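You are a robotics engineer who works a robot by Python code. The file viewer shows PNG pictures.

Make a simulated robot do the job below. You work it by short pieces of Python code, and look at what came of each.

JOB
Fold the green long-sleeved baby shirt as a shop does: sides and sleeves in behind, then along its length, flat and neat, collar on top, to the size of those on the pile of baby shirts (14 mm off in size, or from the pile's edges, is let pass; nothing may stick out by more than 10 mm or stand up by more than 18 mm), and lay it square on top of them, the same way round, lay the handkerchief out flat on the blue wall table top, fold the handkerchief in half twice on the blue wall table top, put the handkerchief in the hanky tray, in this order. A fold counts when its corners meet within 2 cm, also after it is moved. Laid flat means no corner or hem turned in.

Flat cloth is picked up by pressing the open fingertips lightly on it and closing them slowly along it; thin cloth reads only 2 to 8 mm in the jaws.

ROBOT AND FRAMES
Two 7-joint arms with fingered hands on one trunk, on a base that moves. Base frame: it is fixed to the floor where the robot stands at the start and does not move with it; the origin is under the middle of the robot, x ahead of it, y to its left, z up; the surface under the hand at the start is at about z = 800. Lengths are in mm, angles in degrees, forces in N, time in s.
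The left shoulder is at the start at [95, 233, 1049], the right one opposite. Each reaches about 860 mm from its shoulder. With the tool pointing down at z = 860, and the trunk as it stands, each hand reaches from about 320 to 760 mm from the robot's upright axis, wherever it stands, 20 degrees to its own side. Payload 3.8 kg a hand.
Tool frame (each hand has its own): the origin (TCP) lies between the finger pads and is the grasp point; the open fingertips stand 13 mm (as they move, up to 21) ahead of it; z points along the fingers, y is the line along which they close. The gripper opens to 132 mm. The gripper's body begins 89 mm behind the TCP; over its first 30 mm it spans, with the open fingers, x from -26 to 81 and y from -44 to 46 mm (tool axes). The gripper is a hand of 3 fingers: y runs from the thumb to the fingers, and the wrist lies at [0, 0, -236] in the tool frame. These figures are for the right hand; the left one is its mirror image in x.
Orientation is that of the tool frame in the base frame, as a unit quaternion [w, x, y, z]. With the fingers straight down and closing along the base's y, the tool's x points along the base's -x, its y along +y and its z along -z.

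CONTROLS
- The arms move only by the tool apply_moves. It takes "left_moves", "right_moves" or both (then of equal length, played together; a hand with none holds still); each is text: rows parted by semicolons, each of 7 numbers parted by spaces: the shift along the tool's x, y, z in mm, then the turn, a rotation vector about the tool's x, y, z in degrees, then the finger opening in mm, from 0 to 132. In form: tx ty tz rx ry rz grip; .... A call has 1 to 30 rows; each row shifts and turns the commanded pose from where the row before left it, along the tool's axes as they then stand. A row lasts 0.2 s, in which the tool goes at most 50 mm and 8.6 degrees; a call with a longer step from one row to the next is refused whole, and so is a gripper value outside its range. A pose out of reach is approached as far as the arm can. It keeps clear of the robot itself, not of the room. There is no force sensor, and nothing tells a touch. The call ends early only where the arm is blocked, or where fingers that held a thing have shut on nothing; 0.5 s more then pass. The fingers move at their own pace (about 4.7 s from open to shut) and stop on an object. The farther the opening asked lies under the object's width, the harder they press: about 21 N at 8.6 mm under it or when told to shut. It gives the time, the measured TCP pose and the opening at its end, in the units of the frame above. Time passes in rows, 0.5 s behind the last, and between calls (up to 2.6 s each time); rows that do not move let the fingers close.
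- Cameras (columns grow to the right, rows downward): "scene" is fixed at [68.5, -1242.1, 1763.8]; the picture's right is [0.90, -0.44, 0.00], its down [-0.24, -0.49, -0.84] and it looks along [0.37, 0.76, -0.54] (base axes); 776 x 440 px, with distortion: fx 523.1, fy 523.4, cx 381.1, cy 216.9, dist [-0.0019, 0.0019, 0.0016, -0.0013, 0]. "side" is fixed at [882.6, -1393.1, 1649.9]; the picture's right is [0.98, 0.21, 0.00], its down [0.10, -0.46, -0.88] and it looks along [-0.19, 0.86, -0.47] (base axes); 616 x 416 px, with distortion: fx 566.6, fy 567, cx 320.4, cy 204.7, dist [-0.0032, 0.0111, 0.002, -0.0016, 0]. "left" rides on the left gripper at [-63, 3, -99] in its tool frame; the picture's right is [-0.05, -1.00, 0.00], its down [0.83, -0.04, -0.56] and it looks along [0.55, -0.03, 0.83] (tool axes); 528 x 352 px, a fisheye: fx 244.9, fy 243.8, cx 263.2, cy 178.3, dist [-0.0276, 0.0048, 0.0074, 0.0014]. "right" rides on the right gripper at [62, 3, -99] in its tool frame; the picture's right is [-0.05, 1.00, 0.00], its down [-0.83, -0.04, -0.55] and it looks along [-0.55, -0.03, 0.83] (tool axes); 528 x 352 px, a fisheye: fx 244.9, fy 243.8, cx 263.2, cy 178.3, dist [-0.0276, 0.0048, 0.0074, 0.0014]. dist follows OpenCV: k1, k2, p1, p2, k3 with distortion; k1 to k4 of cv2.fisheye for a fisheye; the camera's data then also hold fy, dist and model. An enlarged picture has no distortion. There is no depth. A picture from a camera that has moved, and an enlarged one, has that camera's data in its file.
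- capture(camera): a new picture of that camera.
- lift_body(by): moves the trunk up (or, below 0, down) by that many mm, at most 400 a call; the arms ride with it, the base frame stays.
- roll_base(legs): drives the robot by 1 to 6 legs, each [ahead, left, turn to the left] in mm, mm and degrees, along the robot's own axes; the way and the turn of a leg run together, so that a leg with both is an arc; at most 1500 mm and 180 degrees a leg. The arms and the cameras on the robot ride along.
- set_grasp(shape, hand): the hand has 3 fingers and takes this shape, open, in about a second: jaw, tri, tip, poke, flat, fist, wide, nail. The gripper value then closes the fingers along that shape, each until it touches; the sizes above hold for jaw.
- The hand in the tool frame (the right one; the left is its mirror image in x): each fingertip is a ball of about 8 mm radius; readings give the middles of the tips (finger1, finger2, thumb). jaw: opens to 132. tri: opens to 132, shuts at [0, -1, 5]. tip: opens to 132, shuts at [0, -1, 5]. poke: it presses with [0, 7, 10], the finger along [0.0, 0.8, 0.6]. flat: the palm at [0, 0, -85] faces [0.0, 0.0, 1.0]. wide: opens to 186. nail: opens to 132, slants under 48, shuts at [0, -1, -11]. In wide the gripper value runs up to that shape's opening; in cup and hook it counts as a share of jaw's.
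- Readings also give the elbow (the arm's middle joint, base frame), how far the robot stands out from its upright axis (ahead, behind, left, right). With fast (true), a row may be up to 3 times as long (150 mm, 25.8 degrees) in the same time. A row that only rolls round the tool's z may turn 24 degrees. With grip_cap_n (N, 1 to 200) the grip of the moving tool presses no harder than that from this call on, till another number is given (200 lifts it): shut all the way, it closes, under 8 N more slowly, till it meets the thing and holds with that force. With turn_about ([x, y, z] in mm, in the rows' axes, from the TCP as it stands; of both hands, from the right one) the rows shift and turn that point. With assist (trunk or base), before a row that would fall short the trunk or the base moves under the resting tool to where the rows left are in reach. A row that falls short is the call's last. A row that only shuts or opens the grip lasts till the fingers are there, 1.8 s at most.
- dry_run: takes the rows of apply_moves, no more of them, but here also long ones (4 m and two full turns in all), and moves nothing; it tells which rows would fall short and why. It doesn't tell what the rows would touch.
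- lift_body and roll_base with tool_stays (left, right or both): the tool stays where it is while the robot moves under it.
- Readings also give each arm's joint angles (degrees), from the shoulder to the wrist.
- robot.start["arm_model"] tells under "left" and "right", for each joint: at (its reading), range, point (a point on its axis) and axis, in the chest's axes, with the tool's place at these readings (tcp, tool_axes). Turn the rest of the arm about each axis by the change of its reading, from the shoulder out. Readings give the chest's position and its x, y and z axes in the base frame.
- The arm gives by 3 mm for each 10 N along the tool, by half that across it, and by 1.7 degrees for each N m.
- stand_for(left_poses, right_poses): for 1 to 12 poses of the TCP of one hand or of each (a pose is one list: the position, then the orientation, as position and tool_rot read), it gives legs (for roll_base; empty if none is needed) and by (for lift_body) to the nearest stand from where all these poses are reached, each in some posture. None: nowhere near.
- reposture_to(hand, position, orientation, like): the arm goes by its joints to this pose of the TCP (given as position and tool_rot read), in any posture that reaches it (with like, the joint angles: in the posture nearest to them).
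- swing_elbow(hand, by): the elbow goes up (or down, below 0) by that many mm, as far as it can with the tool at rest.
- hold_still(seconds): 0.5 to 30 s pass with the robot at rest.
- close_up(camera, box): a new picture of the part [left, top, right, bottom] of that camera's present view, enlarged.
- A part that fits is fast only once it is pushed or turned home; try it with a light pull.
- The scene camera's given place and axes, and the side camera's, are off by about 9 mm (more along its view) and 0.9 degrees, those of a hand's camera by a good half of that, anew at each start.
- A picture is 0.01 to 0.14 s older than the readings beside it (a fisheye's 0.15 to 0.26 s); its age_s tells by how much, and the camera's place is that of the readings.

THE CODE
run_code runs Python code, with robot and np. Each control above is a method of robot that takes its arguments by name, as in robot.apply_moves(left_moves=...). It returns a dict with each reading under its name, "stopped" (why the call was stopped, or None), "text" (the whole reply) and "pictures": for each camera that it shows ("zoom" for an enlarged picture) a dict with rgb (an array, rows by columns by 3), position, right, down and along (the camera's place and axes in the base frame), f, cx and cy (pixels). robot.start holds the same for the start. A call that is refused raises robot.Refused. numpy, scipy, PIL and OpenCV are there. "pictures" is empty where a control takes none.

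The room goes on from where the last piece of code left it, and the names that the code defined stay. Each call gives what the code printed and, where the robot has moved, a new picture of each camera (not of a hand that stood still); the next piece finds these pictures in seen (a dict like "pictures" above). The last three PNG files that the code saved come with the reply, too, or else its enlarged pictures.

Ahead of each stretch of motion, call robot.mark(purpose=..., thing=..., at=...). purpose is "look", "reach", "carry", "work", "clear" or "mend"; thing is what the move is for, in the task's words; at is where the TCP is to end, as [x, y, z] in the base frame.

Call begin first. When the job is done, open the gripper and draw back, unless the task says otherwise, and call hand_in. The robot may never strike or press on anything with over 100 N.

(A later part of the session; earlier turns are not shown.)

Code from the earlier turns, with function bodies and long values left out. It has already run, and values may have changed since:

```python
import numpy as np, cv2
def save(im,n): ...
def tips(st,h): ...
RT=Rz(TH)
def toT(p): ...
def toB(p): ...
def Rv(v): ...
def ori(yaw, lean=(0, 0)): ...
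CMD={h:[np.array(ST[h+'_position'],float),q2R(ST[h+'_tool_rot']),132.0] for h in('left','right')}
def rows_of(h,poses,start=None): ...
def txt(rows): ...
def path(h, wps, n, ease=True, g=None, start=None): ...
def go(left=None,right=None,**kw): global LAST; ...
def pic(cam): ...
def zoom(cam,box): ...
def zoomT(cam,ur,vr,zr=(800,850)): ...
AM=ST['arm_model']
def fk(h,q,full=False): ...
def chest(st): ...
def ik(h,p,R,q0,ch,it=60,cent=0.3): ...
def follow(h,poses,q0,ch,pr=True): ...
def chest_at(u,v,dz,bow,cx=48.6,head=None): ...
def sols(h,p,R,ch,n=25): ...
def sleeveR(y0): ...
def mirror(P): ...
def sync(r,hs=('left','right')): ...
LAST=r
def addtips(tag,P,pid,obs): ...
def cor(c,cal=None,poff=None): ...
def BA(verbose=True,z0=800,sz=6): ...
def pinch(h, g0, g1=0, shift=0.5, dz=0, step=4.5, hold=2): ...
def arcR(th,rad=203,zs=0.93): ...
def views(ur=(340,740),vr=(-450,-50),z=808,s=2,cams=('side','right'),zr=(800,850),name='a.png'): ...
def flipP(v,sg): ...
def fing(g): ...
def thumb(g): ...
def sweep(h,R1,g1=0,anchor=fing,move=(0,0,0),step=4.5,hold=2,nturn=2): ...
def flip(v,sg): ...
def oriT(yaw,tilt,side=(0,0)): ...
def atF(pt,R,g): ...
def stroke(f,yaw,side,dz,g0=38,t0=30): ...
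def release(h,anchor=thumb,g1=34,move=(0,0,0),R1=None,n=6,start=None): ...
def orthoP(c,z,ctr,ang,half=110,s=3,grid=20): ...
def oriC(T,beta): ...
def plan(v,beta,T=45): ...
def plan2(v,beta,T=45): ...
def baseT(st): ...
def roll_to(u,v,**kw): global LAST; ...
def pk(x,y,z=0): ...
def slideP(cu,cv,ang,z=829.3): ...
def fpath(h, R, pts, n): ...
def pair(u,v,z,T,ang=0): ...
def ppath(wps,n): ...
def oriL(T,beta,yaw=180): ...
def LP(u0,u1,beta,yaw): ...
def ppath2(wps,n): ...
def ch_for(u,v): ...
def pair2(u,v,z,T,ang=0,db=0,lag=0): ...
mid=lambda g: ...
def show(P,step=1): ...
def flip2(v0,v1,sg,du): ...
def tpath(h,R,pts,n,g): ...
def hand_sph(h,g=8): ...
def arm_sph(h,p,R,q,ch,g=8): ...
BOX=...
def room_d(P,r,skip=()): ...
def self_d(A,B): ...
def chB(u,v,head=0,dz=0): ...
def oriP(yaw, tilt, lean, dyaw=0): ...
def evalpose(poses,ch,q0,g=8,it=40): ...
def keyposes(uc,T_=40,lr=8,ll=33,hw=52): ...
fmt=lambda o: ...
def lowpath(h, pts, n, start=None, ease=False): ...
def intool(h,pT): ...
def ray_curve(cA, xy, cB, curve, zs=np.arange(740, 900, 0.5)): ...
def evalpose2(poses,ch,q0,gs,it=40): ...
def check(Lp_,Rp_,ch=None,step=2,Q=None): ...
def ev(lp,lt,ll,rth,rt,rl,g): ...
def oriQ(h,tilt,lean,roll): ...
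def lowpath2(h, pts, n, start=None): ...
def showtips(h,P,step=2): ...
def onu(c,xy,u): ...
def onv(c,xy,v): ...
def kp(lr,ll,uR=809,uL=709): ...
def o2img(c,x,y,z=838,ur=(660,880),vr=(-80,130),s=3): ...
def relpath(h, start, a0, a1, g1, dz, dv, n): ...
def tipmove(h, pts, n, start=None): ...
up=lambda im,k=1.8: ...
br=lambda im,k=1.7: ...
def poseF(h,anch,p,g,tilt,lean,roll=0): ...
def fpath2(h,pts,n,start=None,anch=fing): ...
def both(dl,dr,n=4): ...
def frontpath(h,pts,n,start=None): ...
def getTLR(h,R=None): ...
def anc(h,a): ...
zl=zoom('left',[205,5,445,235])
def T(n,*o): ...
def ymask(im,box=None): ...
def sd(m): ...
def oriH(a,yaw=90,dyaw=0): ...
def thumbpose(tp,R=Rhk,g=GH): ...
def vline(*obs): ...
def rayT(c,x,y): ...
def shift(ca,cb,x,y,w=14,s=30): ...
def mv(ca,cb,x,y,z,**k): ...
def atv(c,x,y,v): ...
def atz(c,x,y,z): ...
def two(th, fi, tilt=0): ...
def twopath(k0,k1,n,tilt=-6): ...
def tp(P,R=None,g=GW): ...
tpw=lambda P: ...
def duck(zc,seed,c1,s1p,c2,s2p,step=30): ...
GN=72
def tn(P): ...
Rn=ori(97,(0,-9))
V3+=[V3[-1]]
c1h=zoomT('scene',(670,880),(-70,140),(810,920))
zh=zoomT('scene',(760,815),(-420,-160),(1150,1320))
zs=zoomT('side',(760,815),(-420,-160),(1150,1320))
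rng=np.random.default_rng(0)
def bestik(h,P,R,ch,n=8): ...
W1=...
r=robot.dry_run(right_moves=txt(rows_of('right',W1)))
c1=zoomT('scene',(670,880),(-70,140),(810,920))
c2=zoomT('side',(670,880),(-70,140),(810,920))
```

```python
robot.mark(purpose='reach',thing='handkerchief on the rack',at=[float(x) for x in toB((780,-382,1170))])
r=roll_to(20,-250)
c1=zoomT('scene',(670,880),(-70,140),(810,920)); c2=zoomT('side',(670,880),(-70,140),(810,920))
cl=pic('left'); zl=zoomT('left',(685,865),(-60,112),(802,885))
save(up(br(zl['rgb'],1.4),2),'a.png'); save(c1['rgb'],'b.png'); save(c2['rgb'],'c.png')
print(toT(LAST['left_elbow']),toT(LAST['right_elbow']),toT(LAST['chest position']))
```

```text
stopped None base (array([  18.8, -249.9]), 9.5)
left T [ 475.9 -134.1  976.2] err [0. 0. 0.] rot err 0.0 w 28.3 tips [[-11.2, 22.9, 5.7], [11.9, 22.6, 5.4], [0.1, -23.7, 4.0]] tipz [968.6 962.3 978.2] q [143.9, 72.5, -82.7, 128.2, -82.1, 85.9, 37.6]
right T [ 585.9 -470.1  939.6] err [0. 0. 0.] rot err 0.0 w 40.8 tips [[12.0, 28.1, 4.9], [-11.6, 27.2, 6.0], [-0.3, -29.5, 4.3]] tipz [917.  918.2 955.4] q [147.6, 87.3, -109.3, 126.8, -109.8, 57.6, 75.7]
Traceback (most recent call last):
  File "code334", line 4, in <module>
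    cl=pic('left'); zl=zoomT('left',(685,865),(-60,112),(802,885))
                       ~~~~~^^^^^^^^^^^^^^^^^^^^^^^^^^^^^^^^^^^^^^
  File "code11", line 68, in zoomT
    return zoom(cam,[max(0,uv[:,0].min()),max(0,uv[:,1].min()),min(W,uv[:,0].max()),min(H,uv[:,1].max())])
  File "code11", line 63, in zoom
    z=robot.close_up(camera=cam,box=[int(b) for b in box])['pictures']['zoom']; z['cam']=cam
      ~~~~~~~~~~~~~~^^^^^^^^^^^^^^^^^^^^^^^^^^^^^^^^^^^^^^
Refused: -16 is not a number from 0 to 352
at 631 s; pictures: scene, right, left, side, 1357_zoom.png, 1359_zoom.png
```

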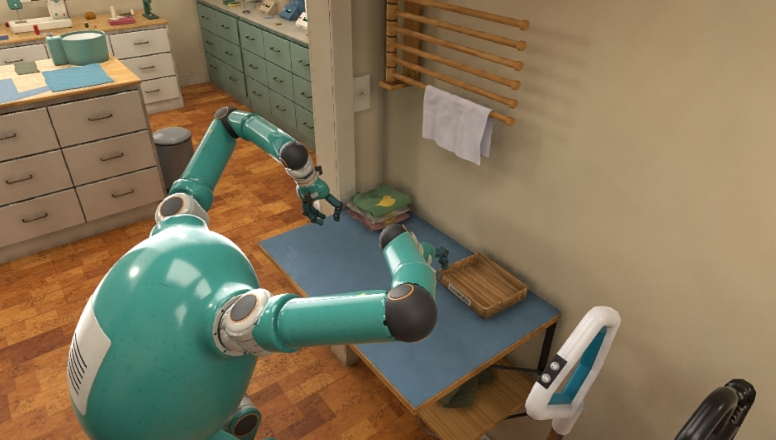

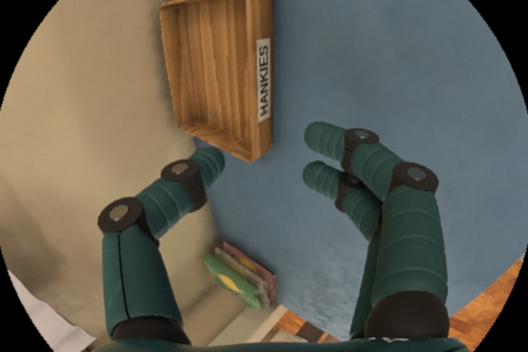

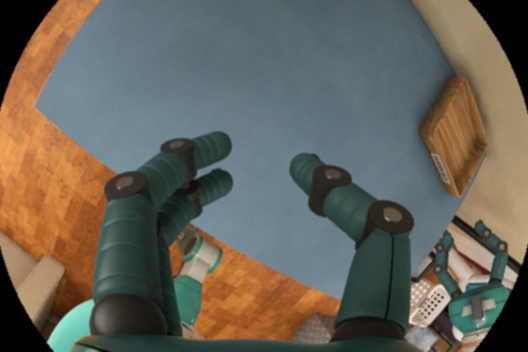

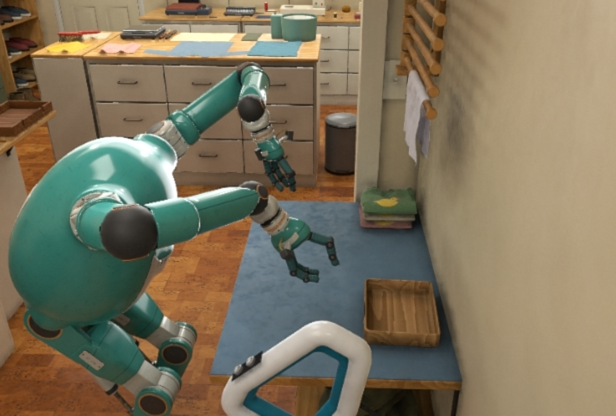

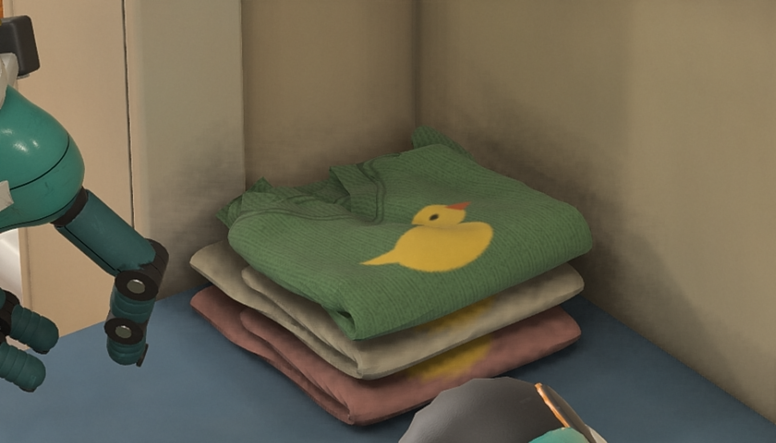

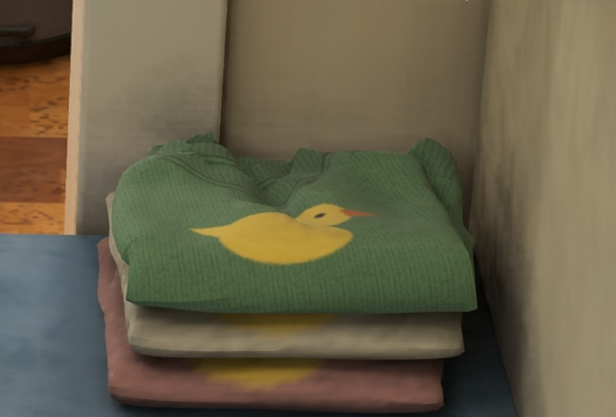

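```python
zr_=zoom('right',[195,225,290,320]); save(up(br(np.ascontiguousarray(np.rot90(zr_['rgb'],-1)),1.6),2),'a.png')
duck_pts=None
ch=chest(LAST); print(toT(ch[0]))
BOX['tray']=([678,-570,802],[852,-368,842]); BOX['pile']=([685,-60,802],[860,110,884])
def jointpath(h,q1,n=12,other=None):
    q0=np.array(LAST[h+'_joint angles']); c,C=ch
    for t in np.linspace(0,1,n+1):
        q=q0+(np.array(q1)-q0)*t; p,R=fk(h,q); p=c+C@p; R=C@R; P,r=arm_sph(h,p,R,q,ch,30); rd=room_d(P,r); k=min(rd,key=rd.get)
        print(round(t,2),np.round(toT(p)).astype(int),np.round(RT.T@R[:,2],2),k,round(rd[k]))
AH=140
PRE={'left':(752,-190,1122),'right':(752,-382,1122)}
QP={}
for h,q0 in(('left',[105,45,-62,80,-60,-62,-68]),('right',[105,45,-62,80,-60,-62,-68])):
    q,e,m,el=ik(h,toB(PRE[h]),oriH(AH),q0,ch,it=60); QP[h]=q; print(h,np.round(q),e,m,toT(el)); jointpath(h,q,10)
```

```text
[  69.4 -250.7 1035.8]
left [ 97.  38. -62.  78. -71. -70. -66.] 1.530555893832145e-13 44.74148212451466 [423.7  51.5 946. ]
0.0 [ 476 -134  976] [ 0.4 -0.  -0.9] table 153
0.1 [ 487 -213  972] [ 0.3 -0.3 -0.9] table 146
0.2 [ 498 -285  985] [ 0.2 -0.6 -0.8] table 156
0.3 [ 514 -345 1014] [ 0.2 -0.8 -0.6] table 180
0.4 [ 538 -387 1052] [ 0.2 -0.9 -0.4] hanky 178
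0.5 [ 571 -407 1095] [ 0.2 -1.  -0.1] hanky 146
0.6 [ 611 -404 1133] [ 0.3 -0.9  0.2] hanky 114
0.7 [ 656 -376 1159] [ 0.4 -0.8  0.4] hanky 85
0.8 [ 699 -328 1168] [ 0.5 -0.6  0.6] hanky 39
0.9 [ 733 -263 1156] [ 0.6 -0.3  0.7] hanky 8
1.0 [ 752 -190 1122] [ 0.6 -0.   0.8] hanky 28
right [ 95.  45. -62.  81. -71. -68. -60.] 4.531903732385551e-13 47.029755277129 [ 400.9 -604.9  950.9]
0.0 [ 586 -470  940] [ 0.6  0.1 -0.8] table 110
0.1 [ 602 -403  943] [ 0.6  0.3 -0.7] tray 109
0.2 [ 613 -338  957] [ 0.6  0.5 -0.6] tray 108
0.3 [ 621 -281  981] [ 0.5  0.7 -0.5] tray 135
0.4 [ 630 -236 1015] [ 0.5  0.8 -0.3] hanky 157
0.5 [ 641 -209 1055] [ 0.5  0.9 -0.1] hanky 130
0.6 [ 658 -202 1095] [0.5 0.9 0.2] hanky 105
0.7 [ 681 -218 1129] [0.5 0.8 0.4] hanky 72
0.8 [ 707 -256 1149] [0.5 0.6 0.6] hanky 35
0.9 [ 733 -313 1148] [0.6 0.3 0.7] hanky 14
1.0 [ 752 -382 1122] [ 0.6 -0.   0.8] hanky 28
at 631 s; pictures: a.png
```

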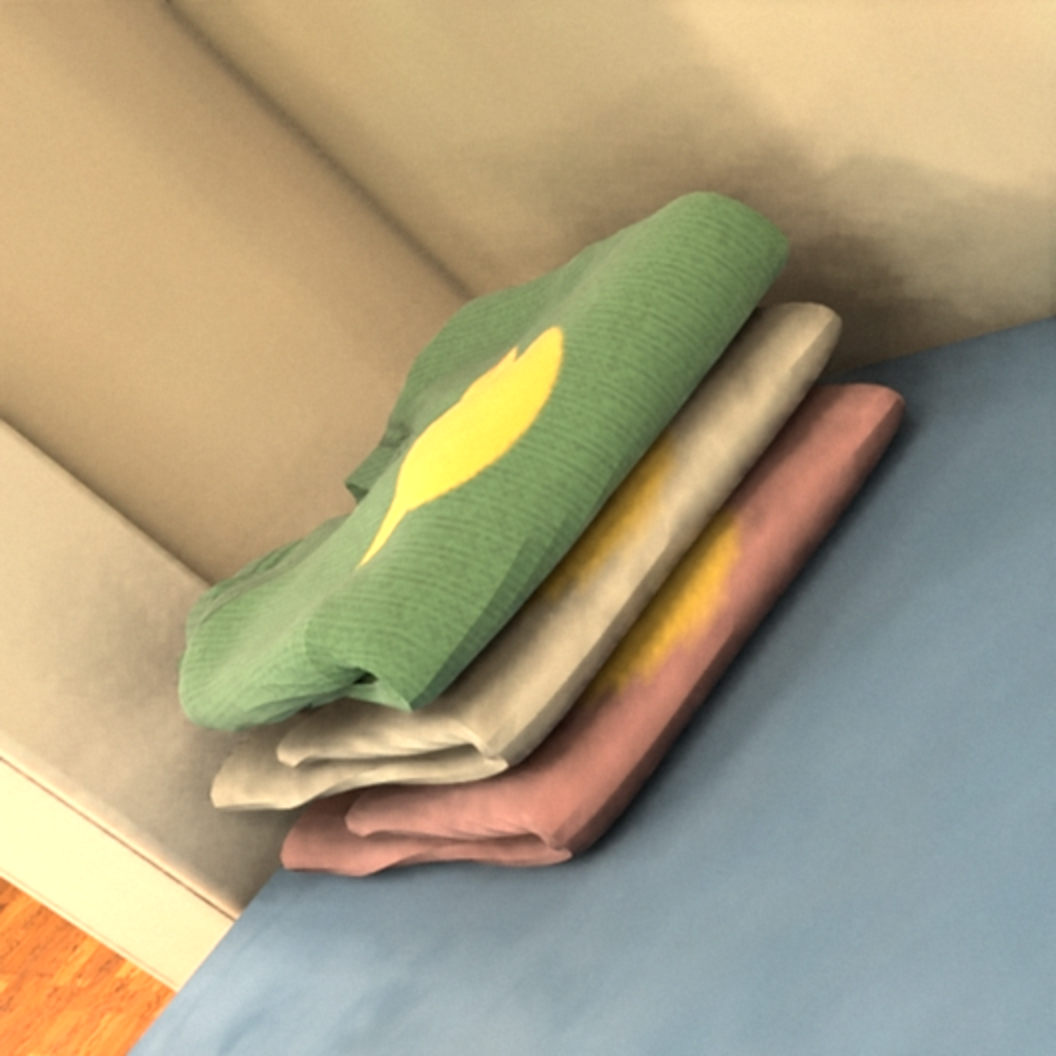

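```python
def frame(z,y):
    z=np.array(z,float); z/=np.linalg.norm(z); y=np.array(y,float); y-=z*(y@z); y/=np.linalg.norm(y); return RT@np.c_[np.cross(y,z),y,z]
SG={'right':1,'left':-1}      # inward along v
def oriC(h,phi,inw,skew=0):
    # corner grip: phi = direction in the u-z plane in which the cloth leaves (90 up, 0 ahead, -90 down); inw = share of the tool axis along v (deg); skew: tool axis turned toward the fingers' side (deg)
    f=np.radians(phi); d=np.array([np.cos(f),0,np.sin(f)]); n=np.array([np.sin(f),0,-np.cos(f)])
    z=d*np.cos(np.radians(inw))+np.array([0,SG[h],0])*np.sin(np.radians(inw)); z=z*np.cos(np.radians(skew))+n*np.sin(np.radians(skew))
    return frame(z,n)
G={'left':np.array([777,-188,1173.]),'right':np.array([778,-384,1172.])}
RG={h:oriC(h,90,47,20) for h in SG}
for h in SG: print(h,np.round(RT.T@RG[h],2).T)
def preg(h,d=45): return G[h]-d*np.array([0,SG[h]*0.6,0.8])
AP={}
AP['left']=path('left',[((560,-120,1010),oriC('left',-10,50,25)),((680,-135,1070),oriC('left',45,60,15)),(preg('left'),RG['left'])],26,g=list(np.linspace(30,26,26)))
AP['right']=path('right',[((630,-445,1000),oriC('right',-5,50,15)),((695,-432,1070),oriC('right',45,60,15)),(preg('right'),RG['right'])],26,g=list(np.linspace(40,26,26)))
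Q=check(AP['left'],AP['right'],step=3)
r=robot.dry_run(left_moves=txt(rows_of('left',AP['left'])),right_moves=txt(rows_of('right',AP['right']))); print(r['text'])
```

```text
right [[ 0.  -0.7  0.7]
 [ 0.9 -0.2 -0.2]
 [ 0.3  0.7  0.6]]
left [[-0.  -0.7 -0.7]
 [ 0.9  0.2 -0.2]
 [ 0.3 -0.7  0.6]]
2 {'left': (0.0, 15, 'table', 156), 'right': (0.0, 16, 'table', 115), 'self': 285} [137, 80, -76, 129, -85, 78, 34] [136, 93, -98, 128, -113, 51, 67]
5 {'left': (0.0, 15, 'table', 167), 'right': (0.0, 20, 'tray', 119), 'self': 304} [124, 94, -71, 129, -83, 54, 23] [128, 99, -93, 124, -107, 28, 44]
8 {'left': (0.0, 19, 'pile', 156), 'right': (0.0, 31, 'tray', 126), 'self': 296} [114, 99, -71, 125, -75, 29, 8] [112, 98, -81, 113, -44, 15, -32]
11 {'left': (0.0, 22, 'pile', 138), 'right': (0.0, 37, 'tray', 135), 'self': 283} [107, 97, -71, 122, -79, 12, -9] [87, 92, -54, 107, -22, 15, -73]
14 {'left': (0.0, 32, 'pile', 124), 'right': (0.0, 45, 'hanky', 126), 'self': 272} [76, 83, -35, 112, -64, 11, -50] [74, 80, -34, 99, -21, 21, -97]
17 {'left': (0.0, 46, 'table', 73), 'right': (0.0, 57, 'hanky', 94), 'self': 261} [68, 57, -12, 98, -61, 27, -87] [73, 65, -22, 87, -27, 31, -115]
20 {'left': (0.0, 54, 'table', -5), 'right': (0.0, 39, 'table', 34), 'self': 243} [73, 36, 0, 84, -60, 36, -118] [75, 47, -8, 75, -35, 39, -133]
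23 {'left': (0.0, 23, 'table', 17), 'right': (0.0, 18, 'hanky', 17), 'self': 223} [85, 20, 16, 62, -59, 52, -149] [86, 30, 8, 54, -43, 56, -154]
25 {'left': (0.0, 15, 'hanky', 7), 'right': (0.0, 13, 'hanky', 7), 'self': 216} [90, 17, 25, 54, -63, 59, -157] [91, 25, 18, 45, -51, 63, -159]
every row is in reach
left fingertips at the last pose, as now bent (base frame): [[815.0, 1.0, 1144.0], [818.0, -15.0, 1126.0], [775.0, -26.0, 1145.0]]
right fingertips at the last pose, as now bent (base frame): [[870.0, -265.0, 1141.0], [867.0, -249.0, 1124.0], [813.0, -254.0, 1145.0]]
at 631 s; pictures: scene, side
```

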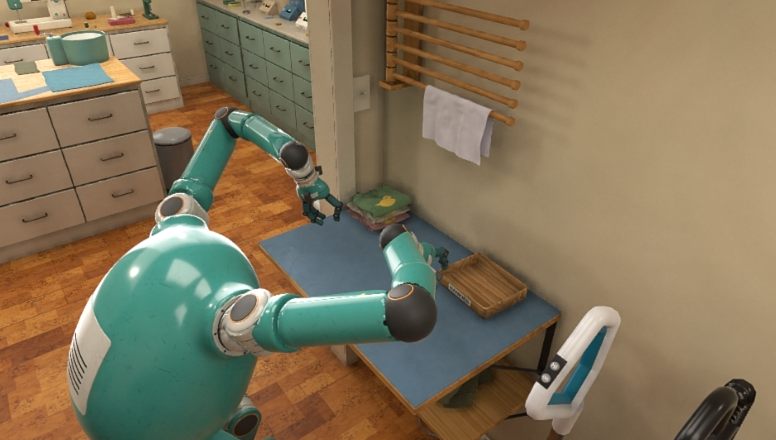

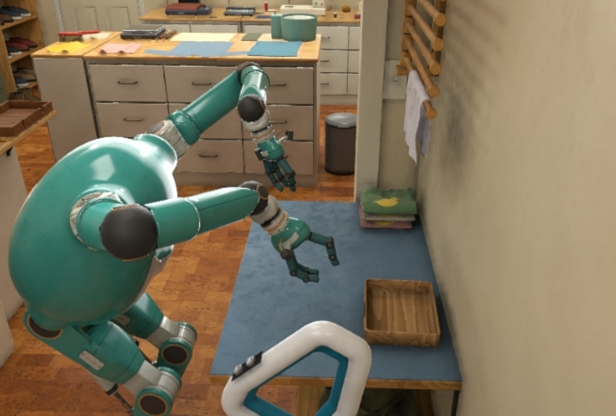

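```python
def pair(wps,n,start,half=98,g=0,ease=True):
    # wps: (u, v of the middle, z, phi, inw, skew)
    return {h:path(h,[((u,vm-SG[h]*half,z),oriC(h,phi,inw,sk)) for u,vm,z,phi,inw,sk in wps],n,g=g,start=start[h],ease=ease) for h in SG}
st={h:(toB(G[h]),RG[h],0.) for h in SG}
PO=pair([(700,-286,1180,60,56,8),(630,-280,1198,25,62,0),(580,-270,1205,-10,62,0)],18,st)
LY=pair([(640,-225,1150,-45,55,0),(695,-220,1085,-60,48,0)],12,{h:PO[h][-1] for h in SG})
LZ=pair([(640,-220,985,-58,46,0),(540,-220,885,-55,42,0),(445,-220,826,-50,38,0)],22,{h:LY[h][-1] for h in SG})
Q1=check(PO['left'],PO['right'],step=3,Q=dict(Q)); Q2=check(LY['left'],LY['right'],step=3,Q=dict(Q1)); Q3=check(LZ['left'],LZ['right'],step=3,Q=dict(Q2))
```

```text
2 {'left': (0.0, 39, 'hanky', -6), 'right': (0.0, 35, 'hanky', -10), 'self': 162} [88, 17, 17, 69, -72, 50, -133] [87, 26, 13, 64, -59, 52, -137]
5 {'left': (0.0, 51, 'table', 18), 'right': (0.0, 60, 'table', 36), 'self': 161} [82, 28, 8, 86, -81, 46, -96] [81, 37, 5, 81, -64, 47, -104]
8 {'left': (0.0, 46, 'table', 32), 'right': (0.0, 50, 'table', 59), 'self': 160} [80, 38, 3, 98, -88, 45, -60] [79, 50, -1, 94, -67, 41, -71]
11 {'left': (0.0, 39, 'table', 61), 'right': (0.0, 43, 'table', 110), 'self': 160} [81, 46, 2, 105, -91, 50, -29] [80, 61, -7, 101, -67, 40, -43]
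14 {'left': (0.0, 34, 'table', 105), 'right': (0.0, 38, 'hanky', 157), 'self': 160} [85, 54, 0, 110, -92, 57, 0] [86, 73, -14, 106, -67, 40, -14]
17 {'left': (0.0, 34, 'table', 128), 'right': (0.0, 37, 'hanky', 171), 'self': 160} [87, 57, -1, 110, -90, 61, 11] [90, 77, -17, 107, -66, 43, -2]
2 {'left': (0.0, 38, 'table', 146), 'right': (0.0, 40, 'hanky', 161), 'self': 160} [89, 60, -3, 106, -86, 65, 16] [98, 76, -25, 104, -68, 46, 9]
5 {'left': (0.0, 42, 'casing', 114), 'right': (0.0, 49, 'hanky', 121), 'self': 158} [94, 63, -9, 94, -80, 73, 23] [108, 70, -37, 95, -70, 55, 23]
8 {'left': (0.0, 36, 'casing', 68), 'right': (0.0, 51, 'hanky', 70), 'self': 157} [101, 62, -20, 81, -79, 79, 26] [114, 63, -44, 81, -70, 64, 28]
11 {'left': (0.0, 35, 'casing', 49), 'right': (0.0, 47, 'hanky', 46), 'self': 157} [104, 60, -27, 73, -78, 80, 25] [116, 58, -48, 72, -70, 68, 27]
2 {'left': (0.0, 39, 'casing', 59), 'right': (0.0, 51, 'hanky', 71), 'self': 156} [99, 63, -27, 80, -78, 76, 27] [112, 61, -49, 80, -71, 64, 29]
5 {'left': (0.0, 47, 'casing', 85), 'right': (0.0, 51, 'hanky', 127), 'self': 156} [89, 68, -27, 93, -78, 68, 30] [105, 66, -50, 93, -75, 56, 34]
8 {'left': (0.0, 39, 'pile', 99), 'right': (0.0, 39, 'tray', 119), 'self': 156} [79, 72, -26, 105, -81, 60, 33] [99, 71, -52, 105, -82, 48, 41]
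11 {'left': (0.0, 27, 'table', 91), 'right': (0.0, 27, 'table', 91), 'self': 156} [70, 77, -25, 117, -87, 52, 39] [95, 75, -55, 117, -92, 42, 51]
14 {'left': (0.0, 16, 'table', 54), 'right': (0.0, 15, 'table', 54), 'self': 155} [61, 83, -25, 128, -96, 45, 47] [90, 79, -57, 129, -108, 39, 65]
17 {'left': (0.0, 5, 'table', 22), 'right': (0.0, 4, 'table', 22), 'self': 155} [49, 86, -22, 139, -113, 40, 59] [81, 79, -54, 140, -128, 43, 78]
20 {'left': (28.8, 0, 'table', 0), 'right': (30.5, 0, 'table', 0), 'self': 155} [37, 83, -16, 144, -126, 43, 65] [69, 75, -47, 144, -139, 52, 82]
21 {'left': (35.7, 0, 'table', -2), 'right': (36.1, 0, 'table', -2), 'self': 155} [34, 80, -13, 144, -126, 46, 63] [63, 72, -41, 144, -139, 55, 78]
at 631 s; pictures: none, as the robot has not moved
```

```python
robot.mark(purpose='reach',thing='front corners of the handkerchief',at=[float(x) for x in toB(G['right'])])
go(left=AP['left'][:15],right=AP['right'][:15])
print(toT(LAST['left_elbow']),toT(LAST['right_elbow']))
check(AP['left'][15:],AP['right'][15:],step=2)
```

```text
t 634.5
left T [ 645.1 -127.  1049.2] err [ 1.2  2.  -1. ] rot err 0.3 w 26.6 tips [[-12.0, 22.9, 5.2], [11.9, 21.8, 6.3], [-0.1, -23.3, 3.8]] tipz [1033.1 1024.2 1070.3] q [78.0, 84.3, -39.4, 112.1, -57.0, 9.2, -56.2]
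right T [ 673.4 -434.5 1048.3] err [ 0.2  1.5 -0.4] rot err 0.1 w 32.2 tips [[12.3, 24.3, 5.9], [-11.1, 25.0, 5.0], [-0.7, -26.1, 4.0]] tipz [1031.8 1021.1 1071.7] q [76.4, 81.9, -38.8, 98.7, -12.0, 20.3, -104.9]
[ 285.4  263.8 1029. ] [ 271.7 -766.1 1016. ]
1 {'left': (0.0, 42, 'casing', 101), 'right': (0.0, 54, 'hanky', 105), 'self': 265} [69, 66, -20, 102, -57, 20, -79] [74, 72, -30, 90, -17, 28, -116]
3 {'left': (0.0, 50, 'table', 48), 'right': (0.0, 46, 'hanky', 79), 'self': 255} [69, 51, -11, 94, -58, 27, -99] [73, 61, -21, 84, -23, 32, -126]
5 {'left': (0.0, 53, 'table', -1), 'right': (0.0, 36, 'table', 40), 'self': 243} [72, 37, -1, 84, -58, 35, -119] [75, 48, -10, 75, -31, 38, -136]
7 {'left': (0.0, 31, 'table', 5), 'right': (0.0, 24, 'hanky', 25), 'self': 229} [80, 24, 11, 69, -59, 47, -141] [81, 34, 3, 61, -41, 50, -148]
9 {'left': (0.0, 18, 'hanky', 12), 'right': (0.0, 14, 'hanky', 11), 'self': 218} [88, 18, 21, 57, -62, 57, -154] [89, 27, 15, 48, -48, 61, -158]
10 {'left': (0.0, 16, 'hanky', 7), 'right': (0.0, 13, 'hanky', 7), 'self': 216} [90, 15, 27, 54, -66, 61, -156] [91, 24, 22, 45, -55, 65, -159]
at 634 s; pictures: scene, right, left, side
```

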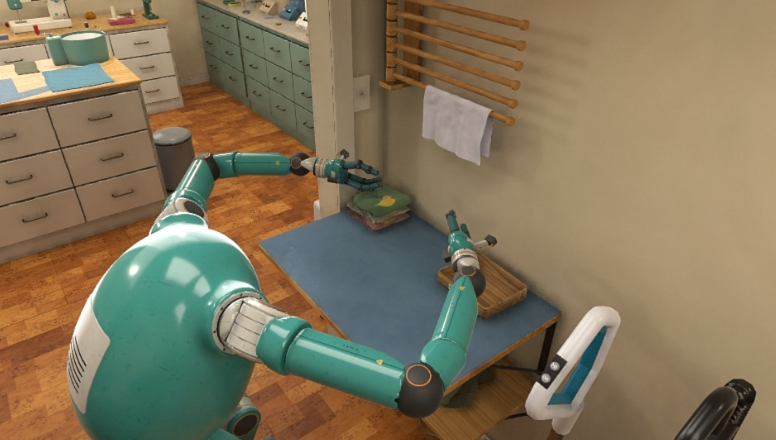

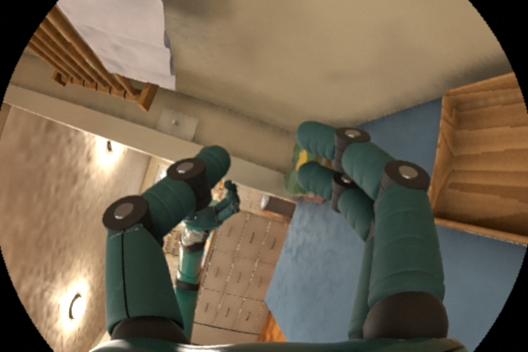

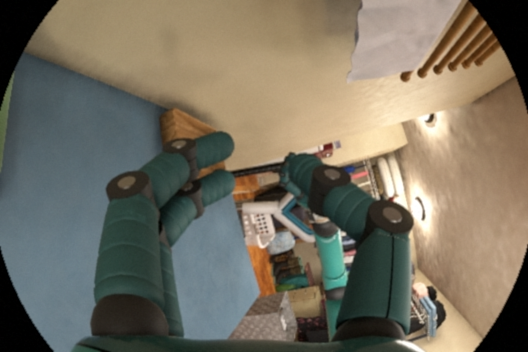

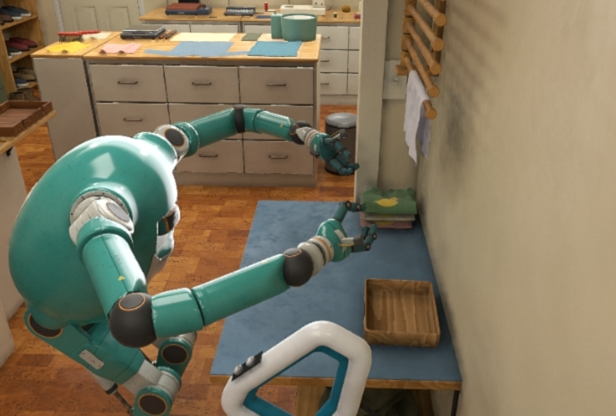

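```python
def swing_model(h,q,dz,ch):
    q=np.array(q,float); c,C=ch; t0,R0=fk(h,q); z0=(c+C@fk(h,q,True)[2][3])[2]
    for k in range(600):
        t,Rt,pts,axs=fk(h,q,True); z=(c+C@pts[3])[2]
        if z>=z0+dz: break
        J=np.vstack([np.cross(axs,t-pts).T,300*axs.T]); n=np.linalg.svd(J)[2][-1]
        z2=(c+C@fk(h,q+n*0.5,True)[2][3])[2]; q=q+n*(1 if z2>z else -1)
        q,e,m,el=ik(h,c+C@t0,C@R0,q,ch,it=3,cent=0)
    return q
ch=chest(LAST)
LZ=pair([(665,-215,985,-60,46,0),(575,-215,885,-60,40,0),(482,-215,824,-60,35,0)],22,{h:LY[h][-1] for h in SG})
for dz in(110,):
    Qs={h:swing_model(h,LAST[h+'_joint angles'],dz,ch) for h in SG}; print(dz,{h:np.round(Qs[h]) for h in SG})
    Q=check(AP['left'][15:],AP['right'][15:],step=2,Q=dict(Qs))
    Q1=check(PO['left'],PO['right'],step=3,Q=dict(Q)); Q2=check(LY['left'],LY['right'],step=4,Q=dict(Q1)); Q3=check(LZ['left'],LZ['right'],step=4,Q=dict(Q2))
```

```text
110 {'right': array([ 126.,   89., -106.,  100.,   53.,   29., -158.]), 'left': array([ 120.,   92.,  -93.,  113.,   68.,   12., -172.])}
1 {'left': (0.0, 10, 'casing', 101), 'right': (0.0, 10, 'hanky', 105), 'self': 265} [93, 84, -61, 104, 40, 16, -162] [110, 85, -86, 91, 44, 34, -162]
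3 {'left': (0.0, 20, 'casing', 77), 'right': (0.0, 8, 'hanky', 79), 'self': 255} [79, 69, -39, 94, 11, 18, -152] [90, 76, -57, 85, 31, 33, -164]
5 {'left': (0.0, 24, 'hanky', 60), 'right': (0.0, 13, 'hanky', 50), 'self': 243} [76, 53, -23, 84, -14, 24, -148] [80, 60, -32, 75, 5, 35, -159]
7 {'left': (0.0, 20, 'table', 23), 'right': (0.0, 13, 'hanky', 25), 'self': 229} [80, 34, -6, 69, -34, 38, -152] [82, 43, -13, 61, -18, 46, -159]
9 {'left': (0.0, 13, 'hanky', 12), 'right': (0.0, 10, 'hanky', 11), 'self': 218} [86, 23, 10, 57, -47, 52, -159] [88, 32, 3, 48, -34, 58, -162]
10 {'left': (0.0, 13, 'hanky', 7), 'right': (0.0, 11, 'hanky', 7), 'self': 216} [89, 19, 19, 53, -56, 57, -159] [90, 27, 13, 45, -45, 62, -161]
2 {'left': (0.0, 37, 'hanky', -6), 'right': (0.0, 33, 'hanky', -10), 'self': 162} [86, 21, 12, 69, -66, 46, -135] [86, 29, 9, 64, -54, 51, -139]
5 {'left': (0.0, 56, 'table', 28), 'right': (0.0, 63, 'hanky', 37), 'self': 161} [81, 33, 2, 86, -73, 40, -99] [81, 41, 1, 81, -58, 44, -107]
8 {'left': (0.0, 46, 'table', 57), 'right': (0.0, 50, 'table', 77), 'self': 160} [80, 46, -5, 98, -80, 36, -62] [79, 54, -6, 94, -59, 37, -76]
11 {'left': (0.0, 39, 'table', 108), 'right': (0.0, 43, 'hanky', 124), 'self': 160} [82, 57, -8, 105, -82, 37, -30] [81, 67, -13, 101, -57, 34, -48]
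14 {'left': (0.0, 34, 'rack', 151), 'right': (0.0, 38, 'hanky', 157), 'self': 160} [86, 67, -11, 110, -83, 43, -1] [89, 80, -23, 106, -57, 33, -20]
17 {'left': (0.0, 34, 'rack', 163), 'right': (0.0, 37, 'hanky', 171), 'self': 160} [89, 70, -12, 110, -80, 47, 9] [94, 83, -27, 107, -56, 36, -9]
3 {'left': (0.0, 41, 'casing', 146), 'right': (0.0, 42, 'hanky', 150), 'self': 159} [93, 72, -16, 103, -75, 56, 16] [107, 79, -40, 102, -62, 42, 10]
7 {'left': (0.0, 46, 'casing', 83), 'right': (0.0, 53, 'hanky', 89), 'self': 158} [102, 69, -27, 86, -71, 69, 24] [117, 69, -51, 87, -64, 56, 25]
11 {'left': (0.0, 40, 'casing', 49), 'right': (0.0, 51, 'hanky', 46), 'self': 157} [107, 64, -36, 74, -72, 75, 24] [119, 61, -56, 73, -64, 63, 25]
3 {'left': (0.0, 46, 'casing', 57), 'right': (0.0, 56, 'hanky', 83), 'self': 156} [100, 67, -36, 81, -72, 69, 25] [114, 63, -57, 81, -66, 58, 27]
7 {'left': (0.0, 50, 'casing', 79), 'right': (0.0, 51, 'tray', 118), 'self': 156} [89, 72, -36, 94, -74, 61, 27] [108, 67, -60, 93, -72, 49, 33]
11 {'left': (0.0, 35, 'pile', 81), 'right': (0.0, 36, 'table', 89), 'self': 155} [81, 78, -38, 109, -81, 52, 35] [104, 73, -66, 108, -84, 41, 46]
15 {'left': (0.0, 21, 'table', 41), 'right': (0.0, 22, 'table', 41), 'self': 155} [74, 84, -40, 123, -92, 44, 47] [102, 76, -70, 122, -103, 38, 65]
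19 {'left': (0.0, 8, 'table', 5), 'right': (0.0, 9, 'table', 5), 'self': 155} [66, 88, -41, 136, -108, 42, 63] [95, 77, -70, 135, -122, 43, 82]
21 {'left': (0.0, 6, 'table', -2), 'right': (0.0, 7, 'table', -2), 'self': 155} [64, 89, -40, 138, -111, 42, 66] [92, 77, -68, 137, -125, 46, 84]
at 634 s; pictures: none, as the robot has not moved
```

```python
def elbows(Pd,Q=None):
    Q={h:np.array(LAST[h+'_joint angles']) for h in SG} if Q is None else dict(Q); out={}
    for h in SG:
        E=[];M=[]
        for p,R,g in Pd[h]:
            Q[h],e,m,el=ik(h,p,R,Q[h],ch,it=14); P,r=arm_sph(h,p,R,Q[h],ch,g); E.append(min(room_d(P[-12:],r[-12:])[k] for k in('table','pile','tray'))); M.append(m)
        out[h]=(round(min(E)),round(min(M)),np.round(Q[h]).astype(int).tolist(),np.round(toT(el)).astype(int).tolist())
    return out,Q
for phi,inw,sk in((90,47,20),(85,55,20),(80,55,15),(80,60,22),(75,55,15)):
    RGx={h:oriC(h,phi,inw,sk) for h in SG}; Pd={}
    for h in SG:
        pre=G[h]-42*np.array([0,SG[h]*0.65,0.76])
        Pd[h]=path(h,[(pre+np.array([-50,-SG[h]*6,-22]),oriC(h,52,60,15)),(pre,RGx[h])],12,g=26)+path(h,[(G[h],RGx[h])],4,start=(toB(pre),RGx[h],26.))
    o,Qx=elbows(Pd); print(phi,inw,sk,o, np.round(RT.T@RGx['right'],2).T[1:].tolist())
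```

```text
90 47 20 {'right': (58, 10, [93, 24, 18, 48, -54, 59, -156], [413, -521, 929]), 'left': (27, 14, [93, 15, 24, 55, -67, 56, -154], [417, -35, 914])} [[0.94, -0.25, -0.23], [0.34, 0.69, 0.64]]
85 55 20 {'right': (76, 18, [92, 32, 4, 53, -51, 54, -148], [409, -562, 939]), 'left': (43, 24, [91, 24, 11, 60, -66, 50, -143], [419, 10, 918])} [[0.92, -0.28, -0.28], [0.39, 0.77, 0.51]]
80 55 15 {'right': (86, 19, [95, 34, 1, 48, -46, 57, -147], [413, -565, 954]), 'left': (48, 26, [93, 25, 10, 56, -62, 53, -142], [423, 13, 929])} [[0.93, -0.21, -0.31], [0.35, 0.79, 0.5]]
80 60 22 {'right': (89, 26, [92, 41, -8, 58, -47, 46, -139], [402, -600, 954]), 'left': (57, 33, [91, 32, -1, 65, -65, 42, -130], [417, 51, 929])} [[0.88, -0.32, -0.35], [0.45, 0.8, 0.39]]
75 55 15 {'right': (87, 25, [93, 37, -5, 53, -43, 51, -141], [407, -582, 951]), 'left': (50, 33, [91, 28, 4, 60, -61, 47, -134], [420, 29, 926])} [[0.89, -0.21, -0.39], [0.39, 0.79, 0.47]]
at 634 s; pictures: none, as the robot has not moved
```

```python
GP=(85,55,20); RG={h:oriC(h,*GP) for h in SG}; Pd={}
for h in SG:
    pre=G[h]-44*np.array([0,SG[h]*0.65,0.76])
    Pd[h]=path(h,[(pre+np.array([-50,-SG[h]*6,-22]),oriC(h,52,60,15)),(pre,RG[h])],12,g=26); Pd[h]+=[Pd[h][-1]]
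print(max(np.linalg.norm(np.array(rows_of(h,Pd[h]))[:,3:6],axis=1).max() for h in SG))
go(left=Pd['left'],right=Pd['right'])
print(toT(LAST['left_elbow']),toT(LAST['right_elbow']))
zh=zoomT('scene',(760,815),(-430,-150),(1120,1250)); zs=zoomT('side',(750,815),(-420,-160),(1120,1250))
save(up(br(zh['rgb'],1.2),2),'a.png'); save(up(br(zs['rgb'],1.2),2),'b.png')
```

```text
7.205662995422545
t 637.5
left T [ 778.  -157.1 1139.8] err [1.  2.3 0.2] rot err 0.4 w 25.2 tips [[-12.1, 20.3, 5.1], [12.1, 20.5, 5.9], [-0.1, -21.6, 3.8]] tipz [1146.6 1127.3 1147.8] q [87.1, 29.8, 3.4, 59.0, -50.8, 48.6, -150.2]
right T [ 778.2 -410.3 1138.8] err [0.2 2.3 0.2] rot err 0.2 w 26.2 tips [[12.1, 21.2, 5.4], [-12.2, 21.2, 5.2], [-0.4, -21.7, 3.9]] tipz [1145.6 1125.6 1146.4] q [90.6, 42.3, -14.9, 49.9, -22.8, 52.6, -160.9]
[409.3  46.3 905.9] [ 397.1 -606.5  946.9]
at 638 s; pictures: scene, right, left, side, a.png, b.png
```

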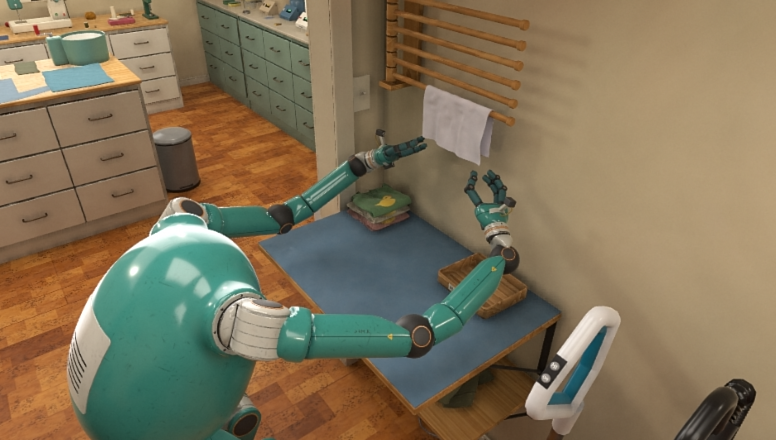

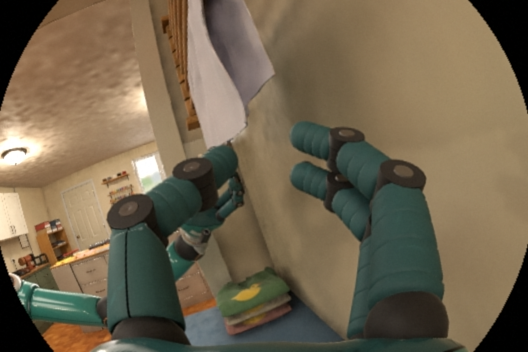

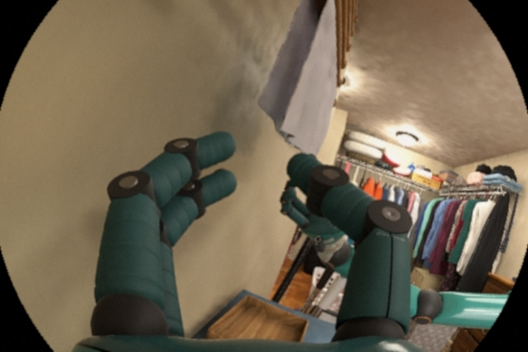

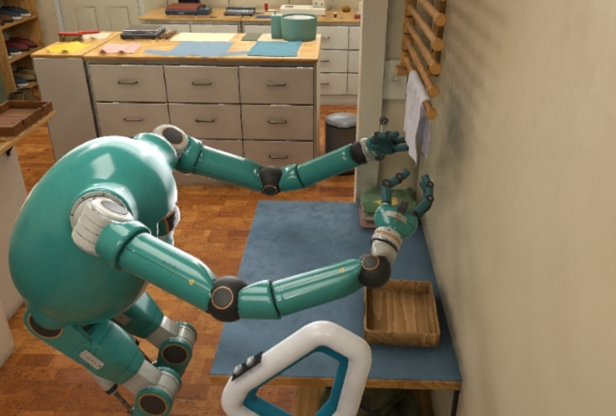

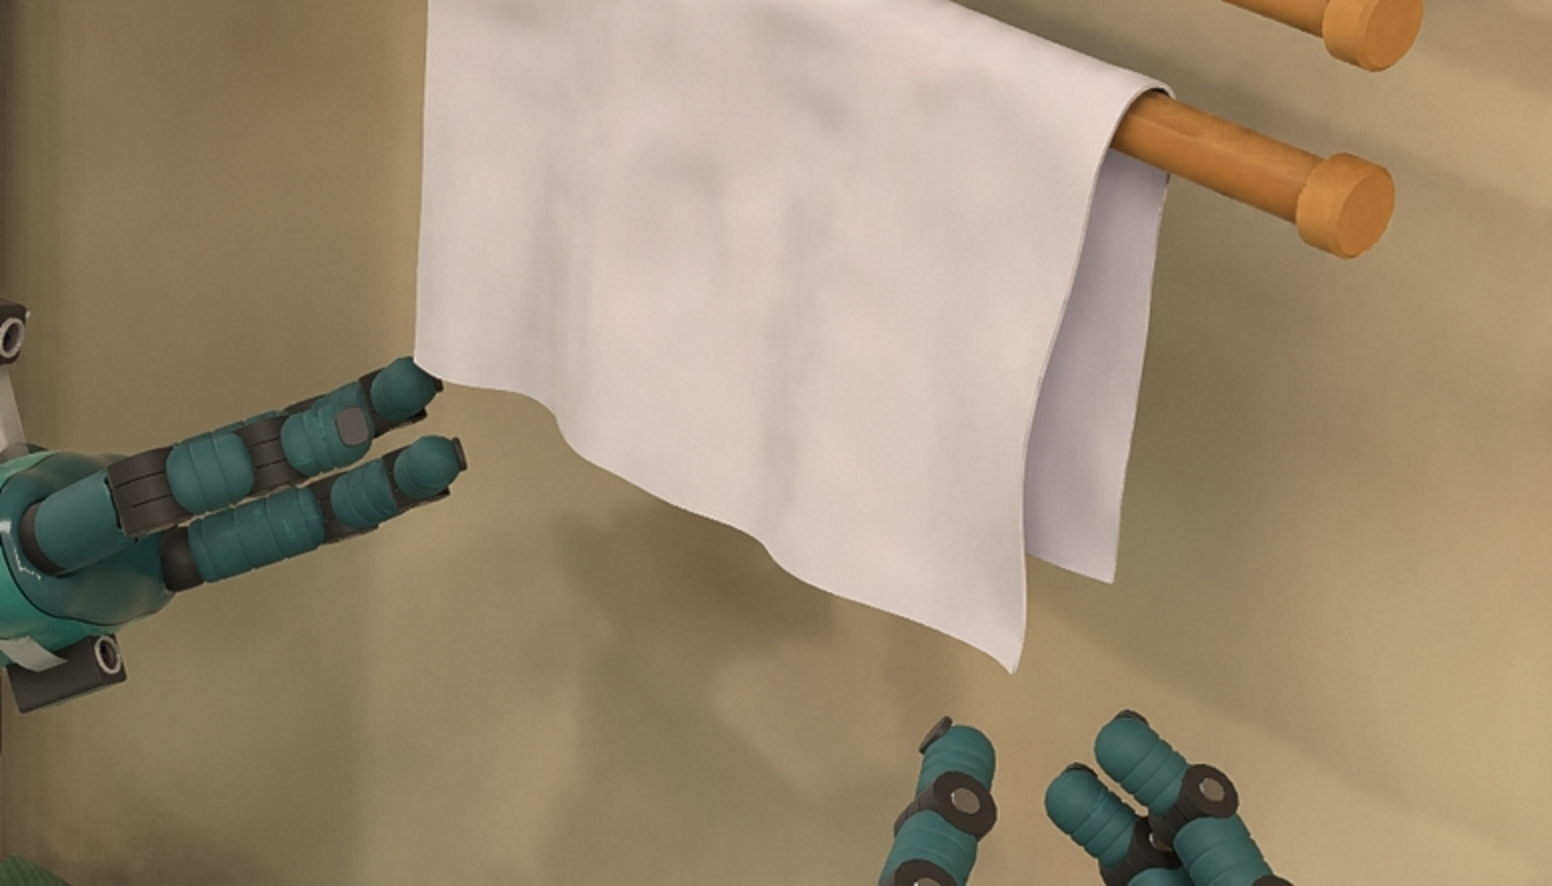

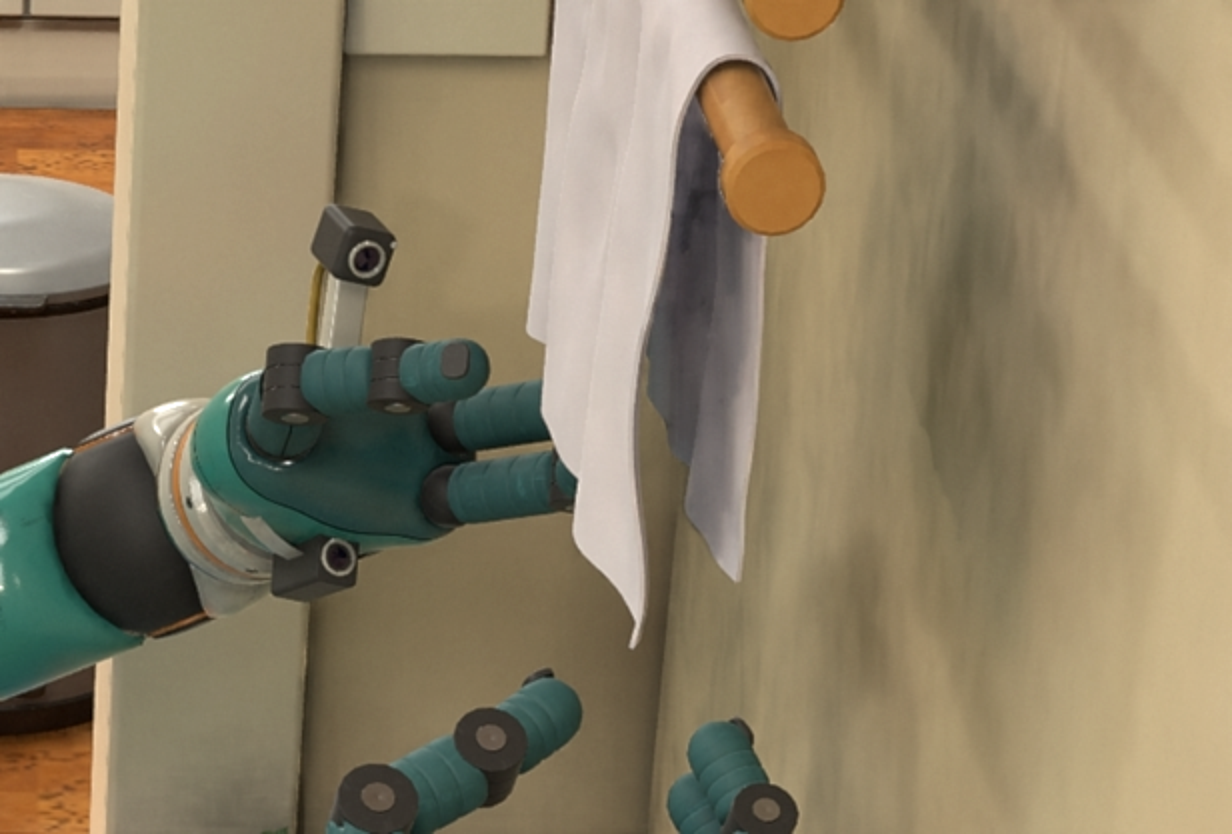

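```python
zl=zoom('left',[200,60,340,200]); zr_=zoom('right',[180,50,330,200])
save(up(br(zl['rgb'],1.3),2),'a.png'); save(up(br(zr_['rgb'],1.3),2),'b.png')
T('front left',(zh,207,181),(zs,264,165)); T('front right',(zh,507,336),(zs,317,324)); T('back right',(zh,557,291),(zs,370,291))
T('left thumb',(zh,165,213),(zs,230,186)); T('right thumb',(zh,480,380),(zs,274,356)); T('right upper finger',(zh,564,374),(zs,361,378))
print(toT(tips(LAST,'left')),toT(tips(LAST,'right')))
```

```text
front left [ 778.4 -172.6 1161.1] [1.3 1.3]
front right [ 781.8 -395.8 1158.7] [0.7 0.7]
back right [ 804.4 -404.4 1180.3] [0.8 0.8]
left thumb [ 761.5 -158.3 1142.1] [0.7 0.7]
right thumb [ 761.5 -399.6 1142.5] [0.9 0.9]
right upper finger [ 802.3 -417.4 1140.2] [0.4 0.4]
[[ 799.4 -148.3 1146.6]
 [ 798.3 -162.8 1127.3]
 [ 759.6 -166.1 1147.8]] [[ 800.6 -418.9 1145.6]
 [ 798.8 -405.2 1125.6]
 [ 759.7 -401.  1146.4]]
at 638 s; pictures: a.png, b.png
```

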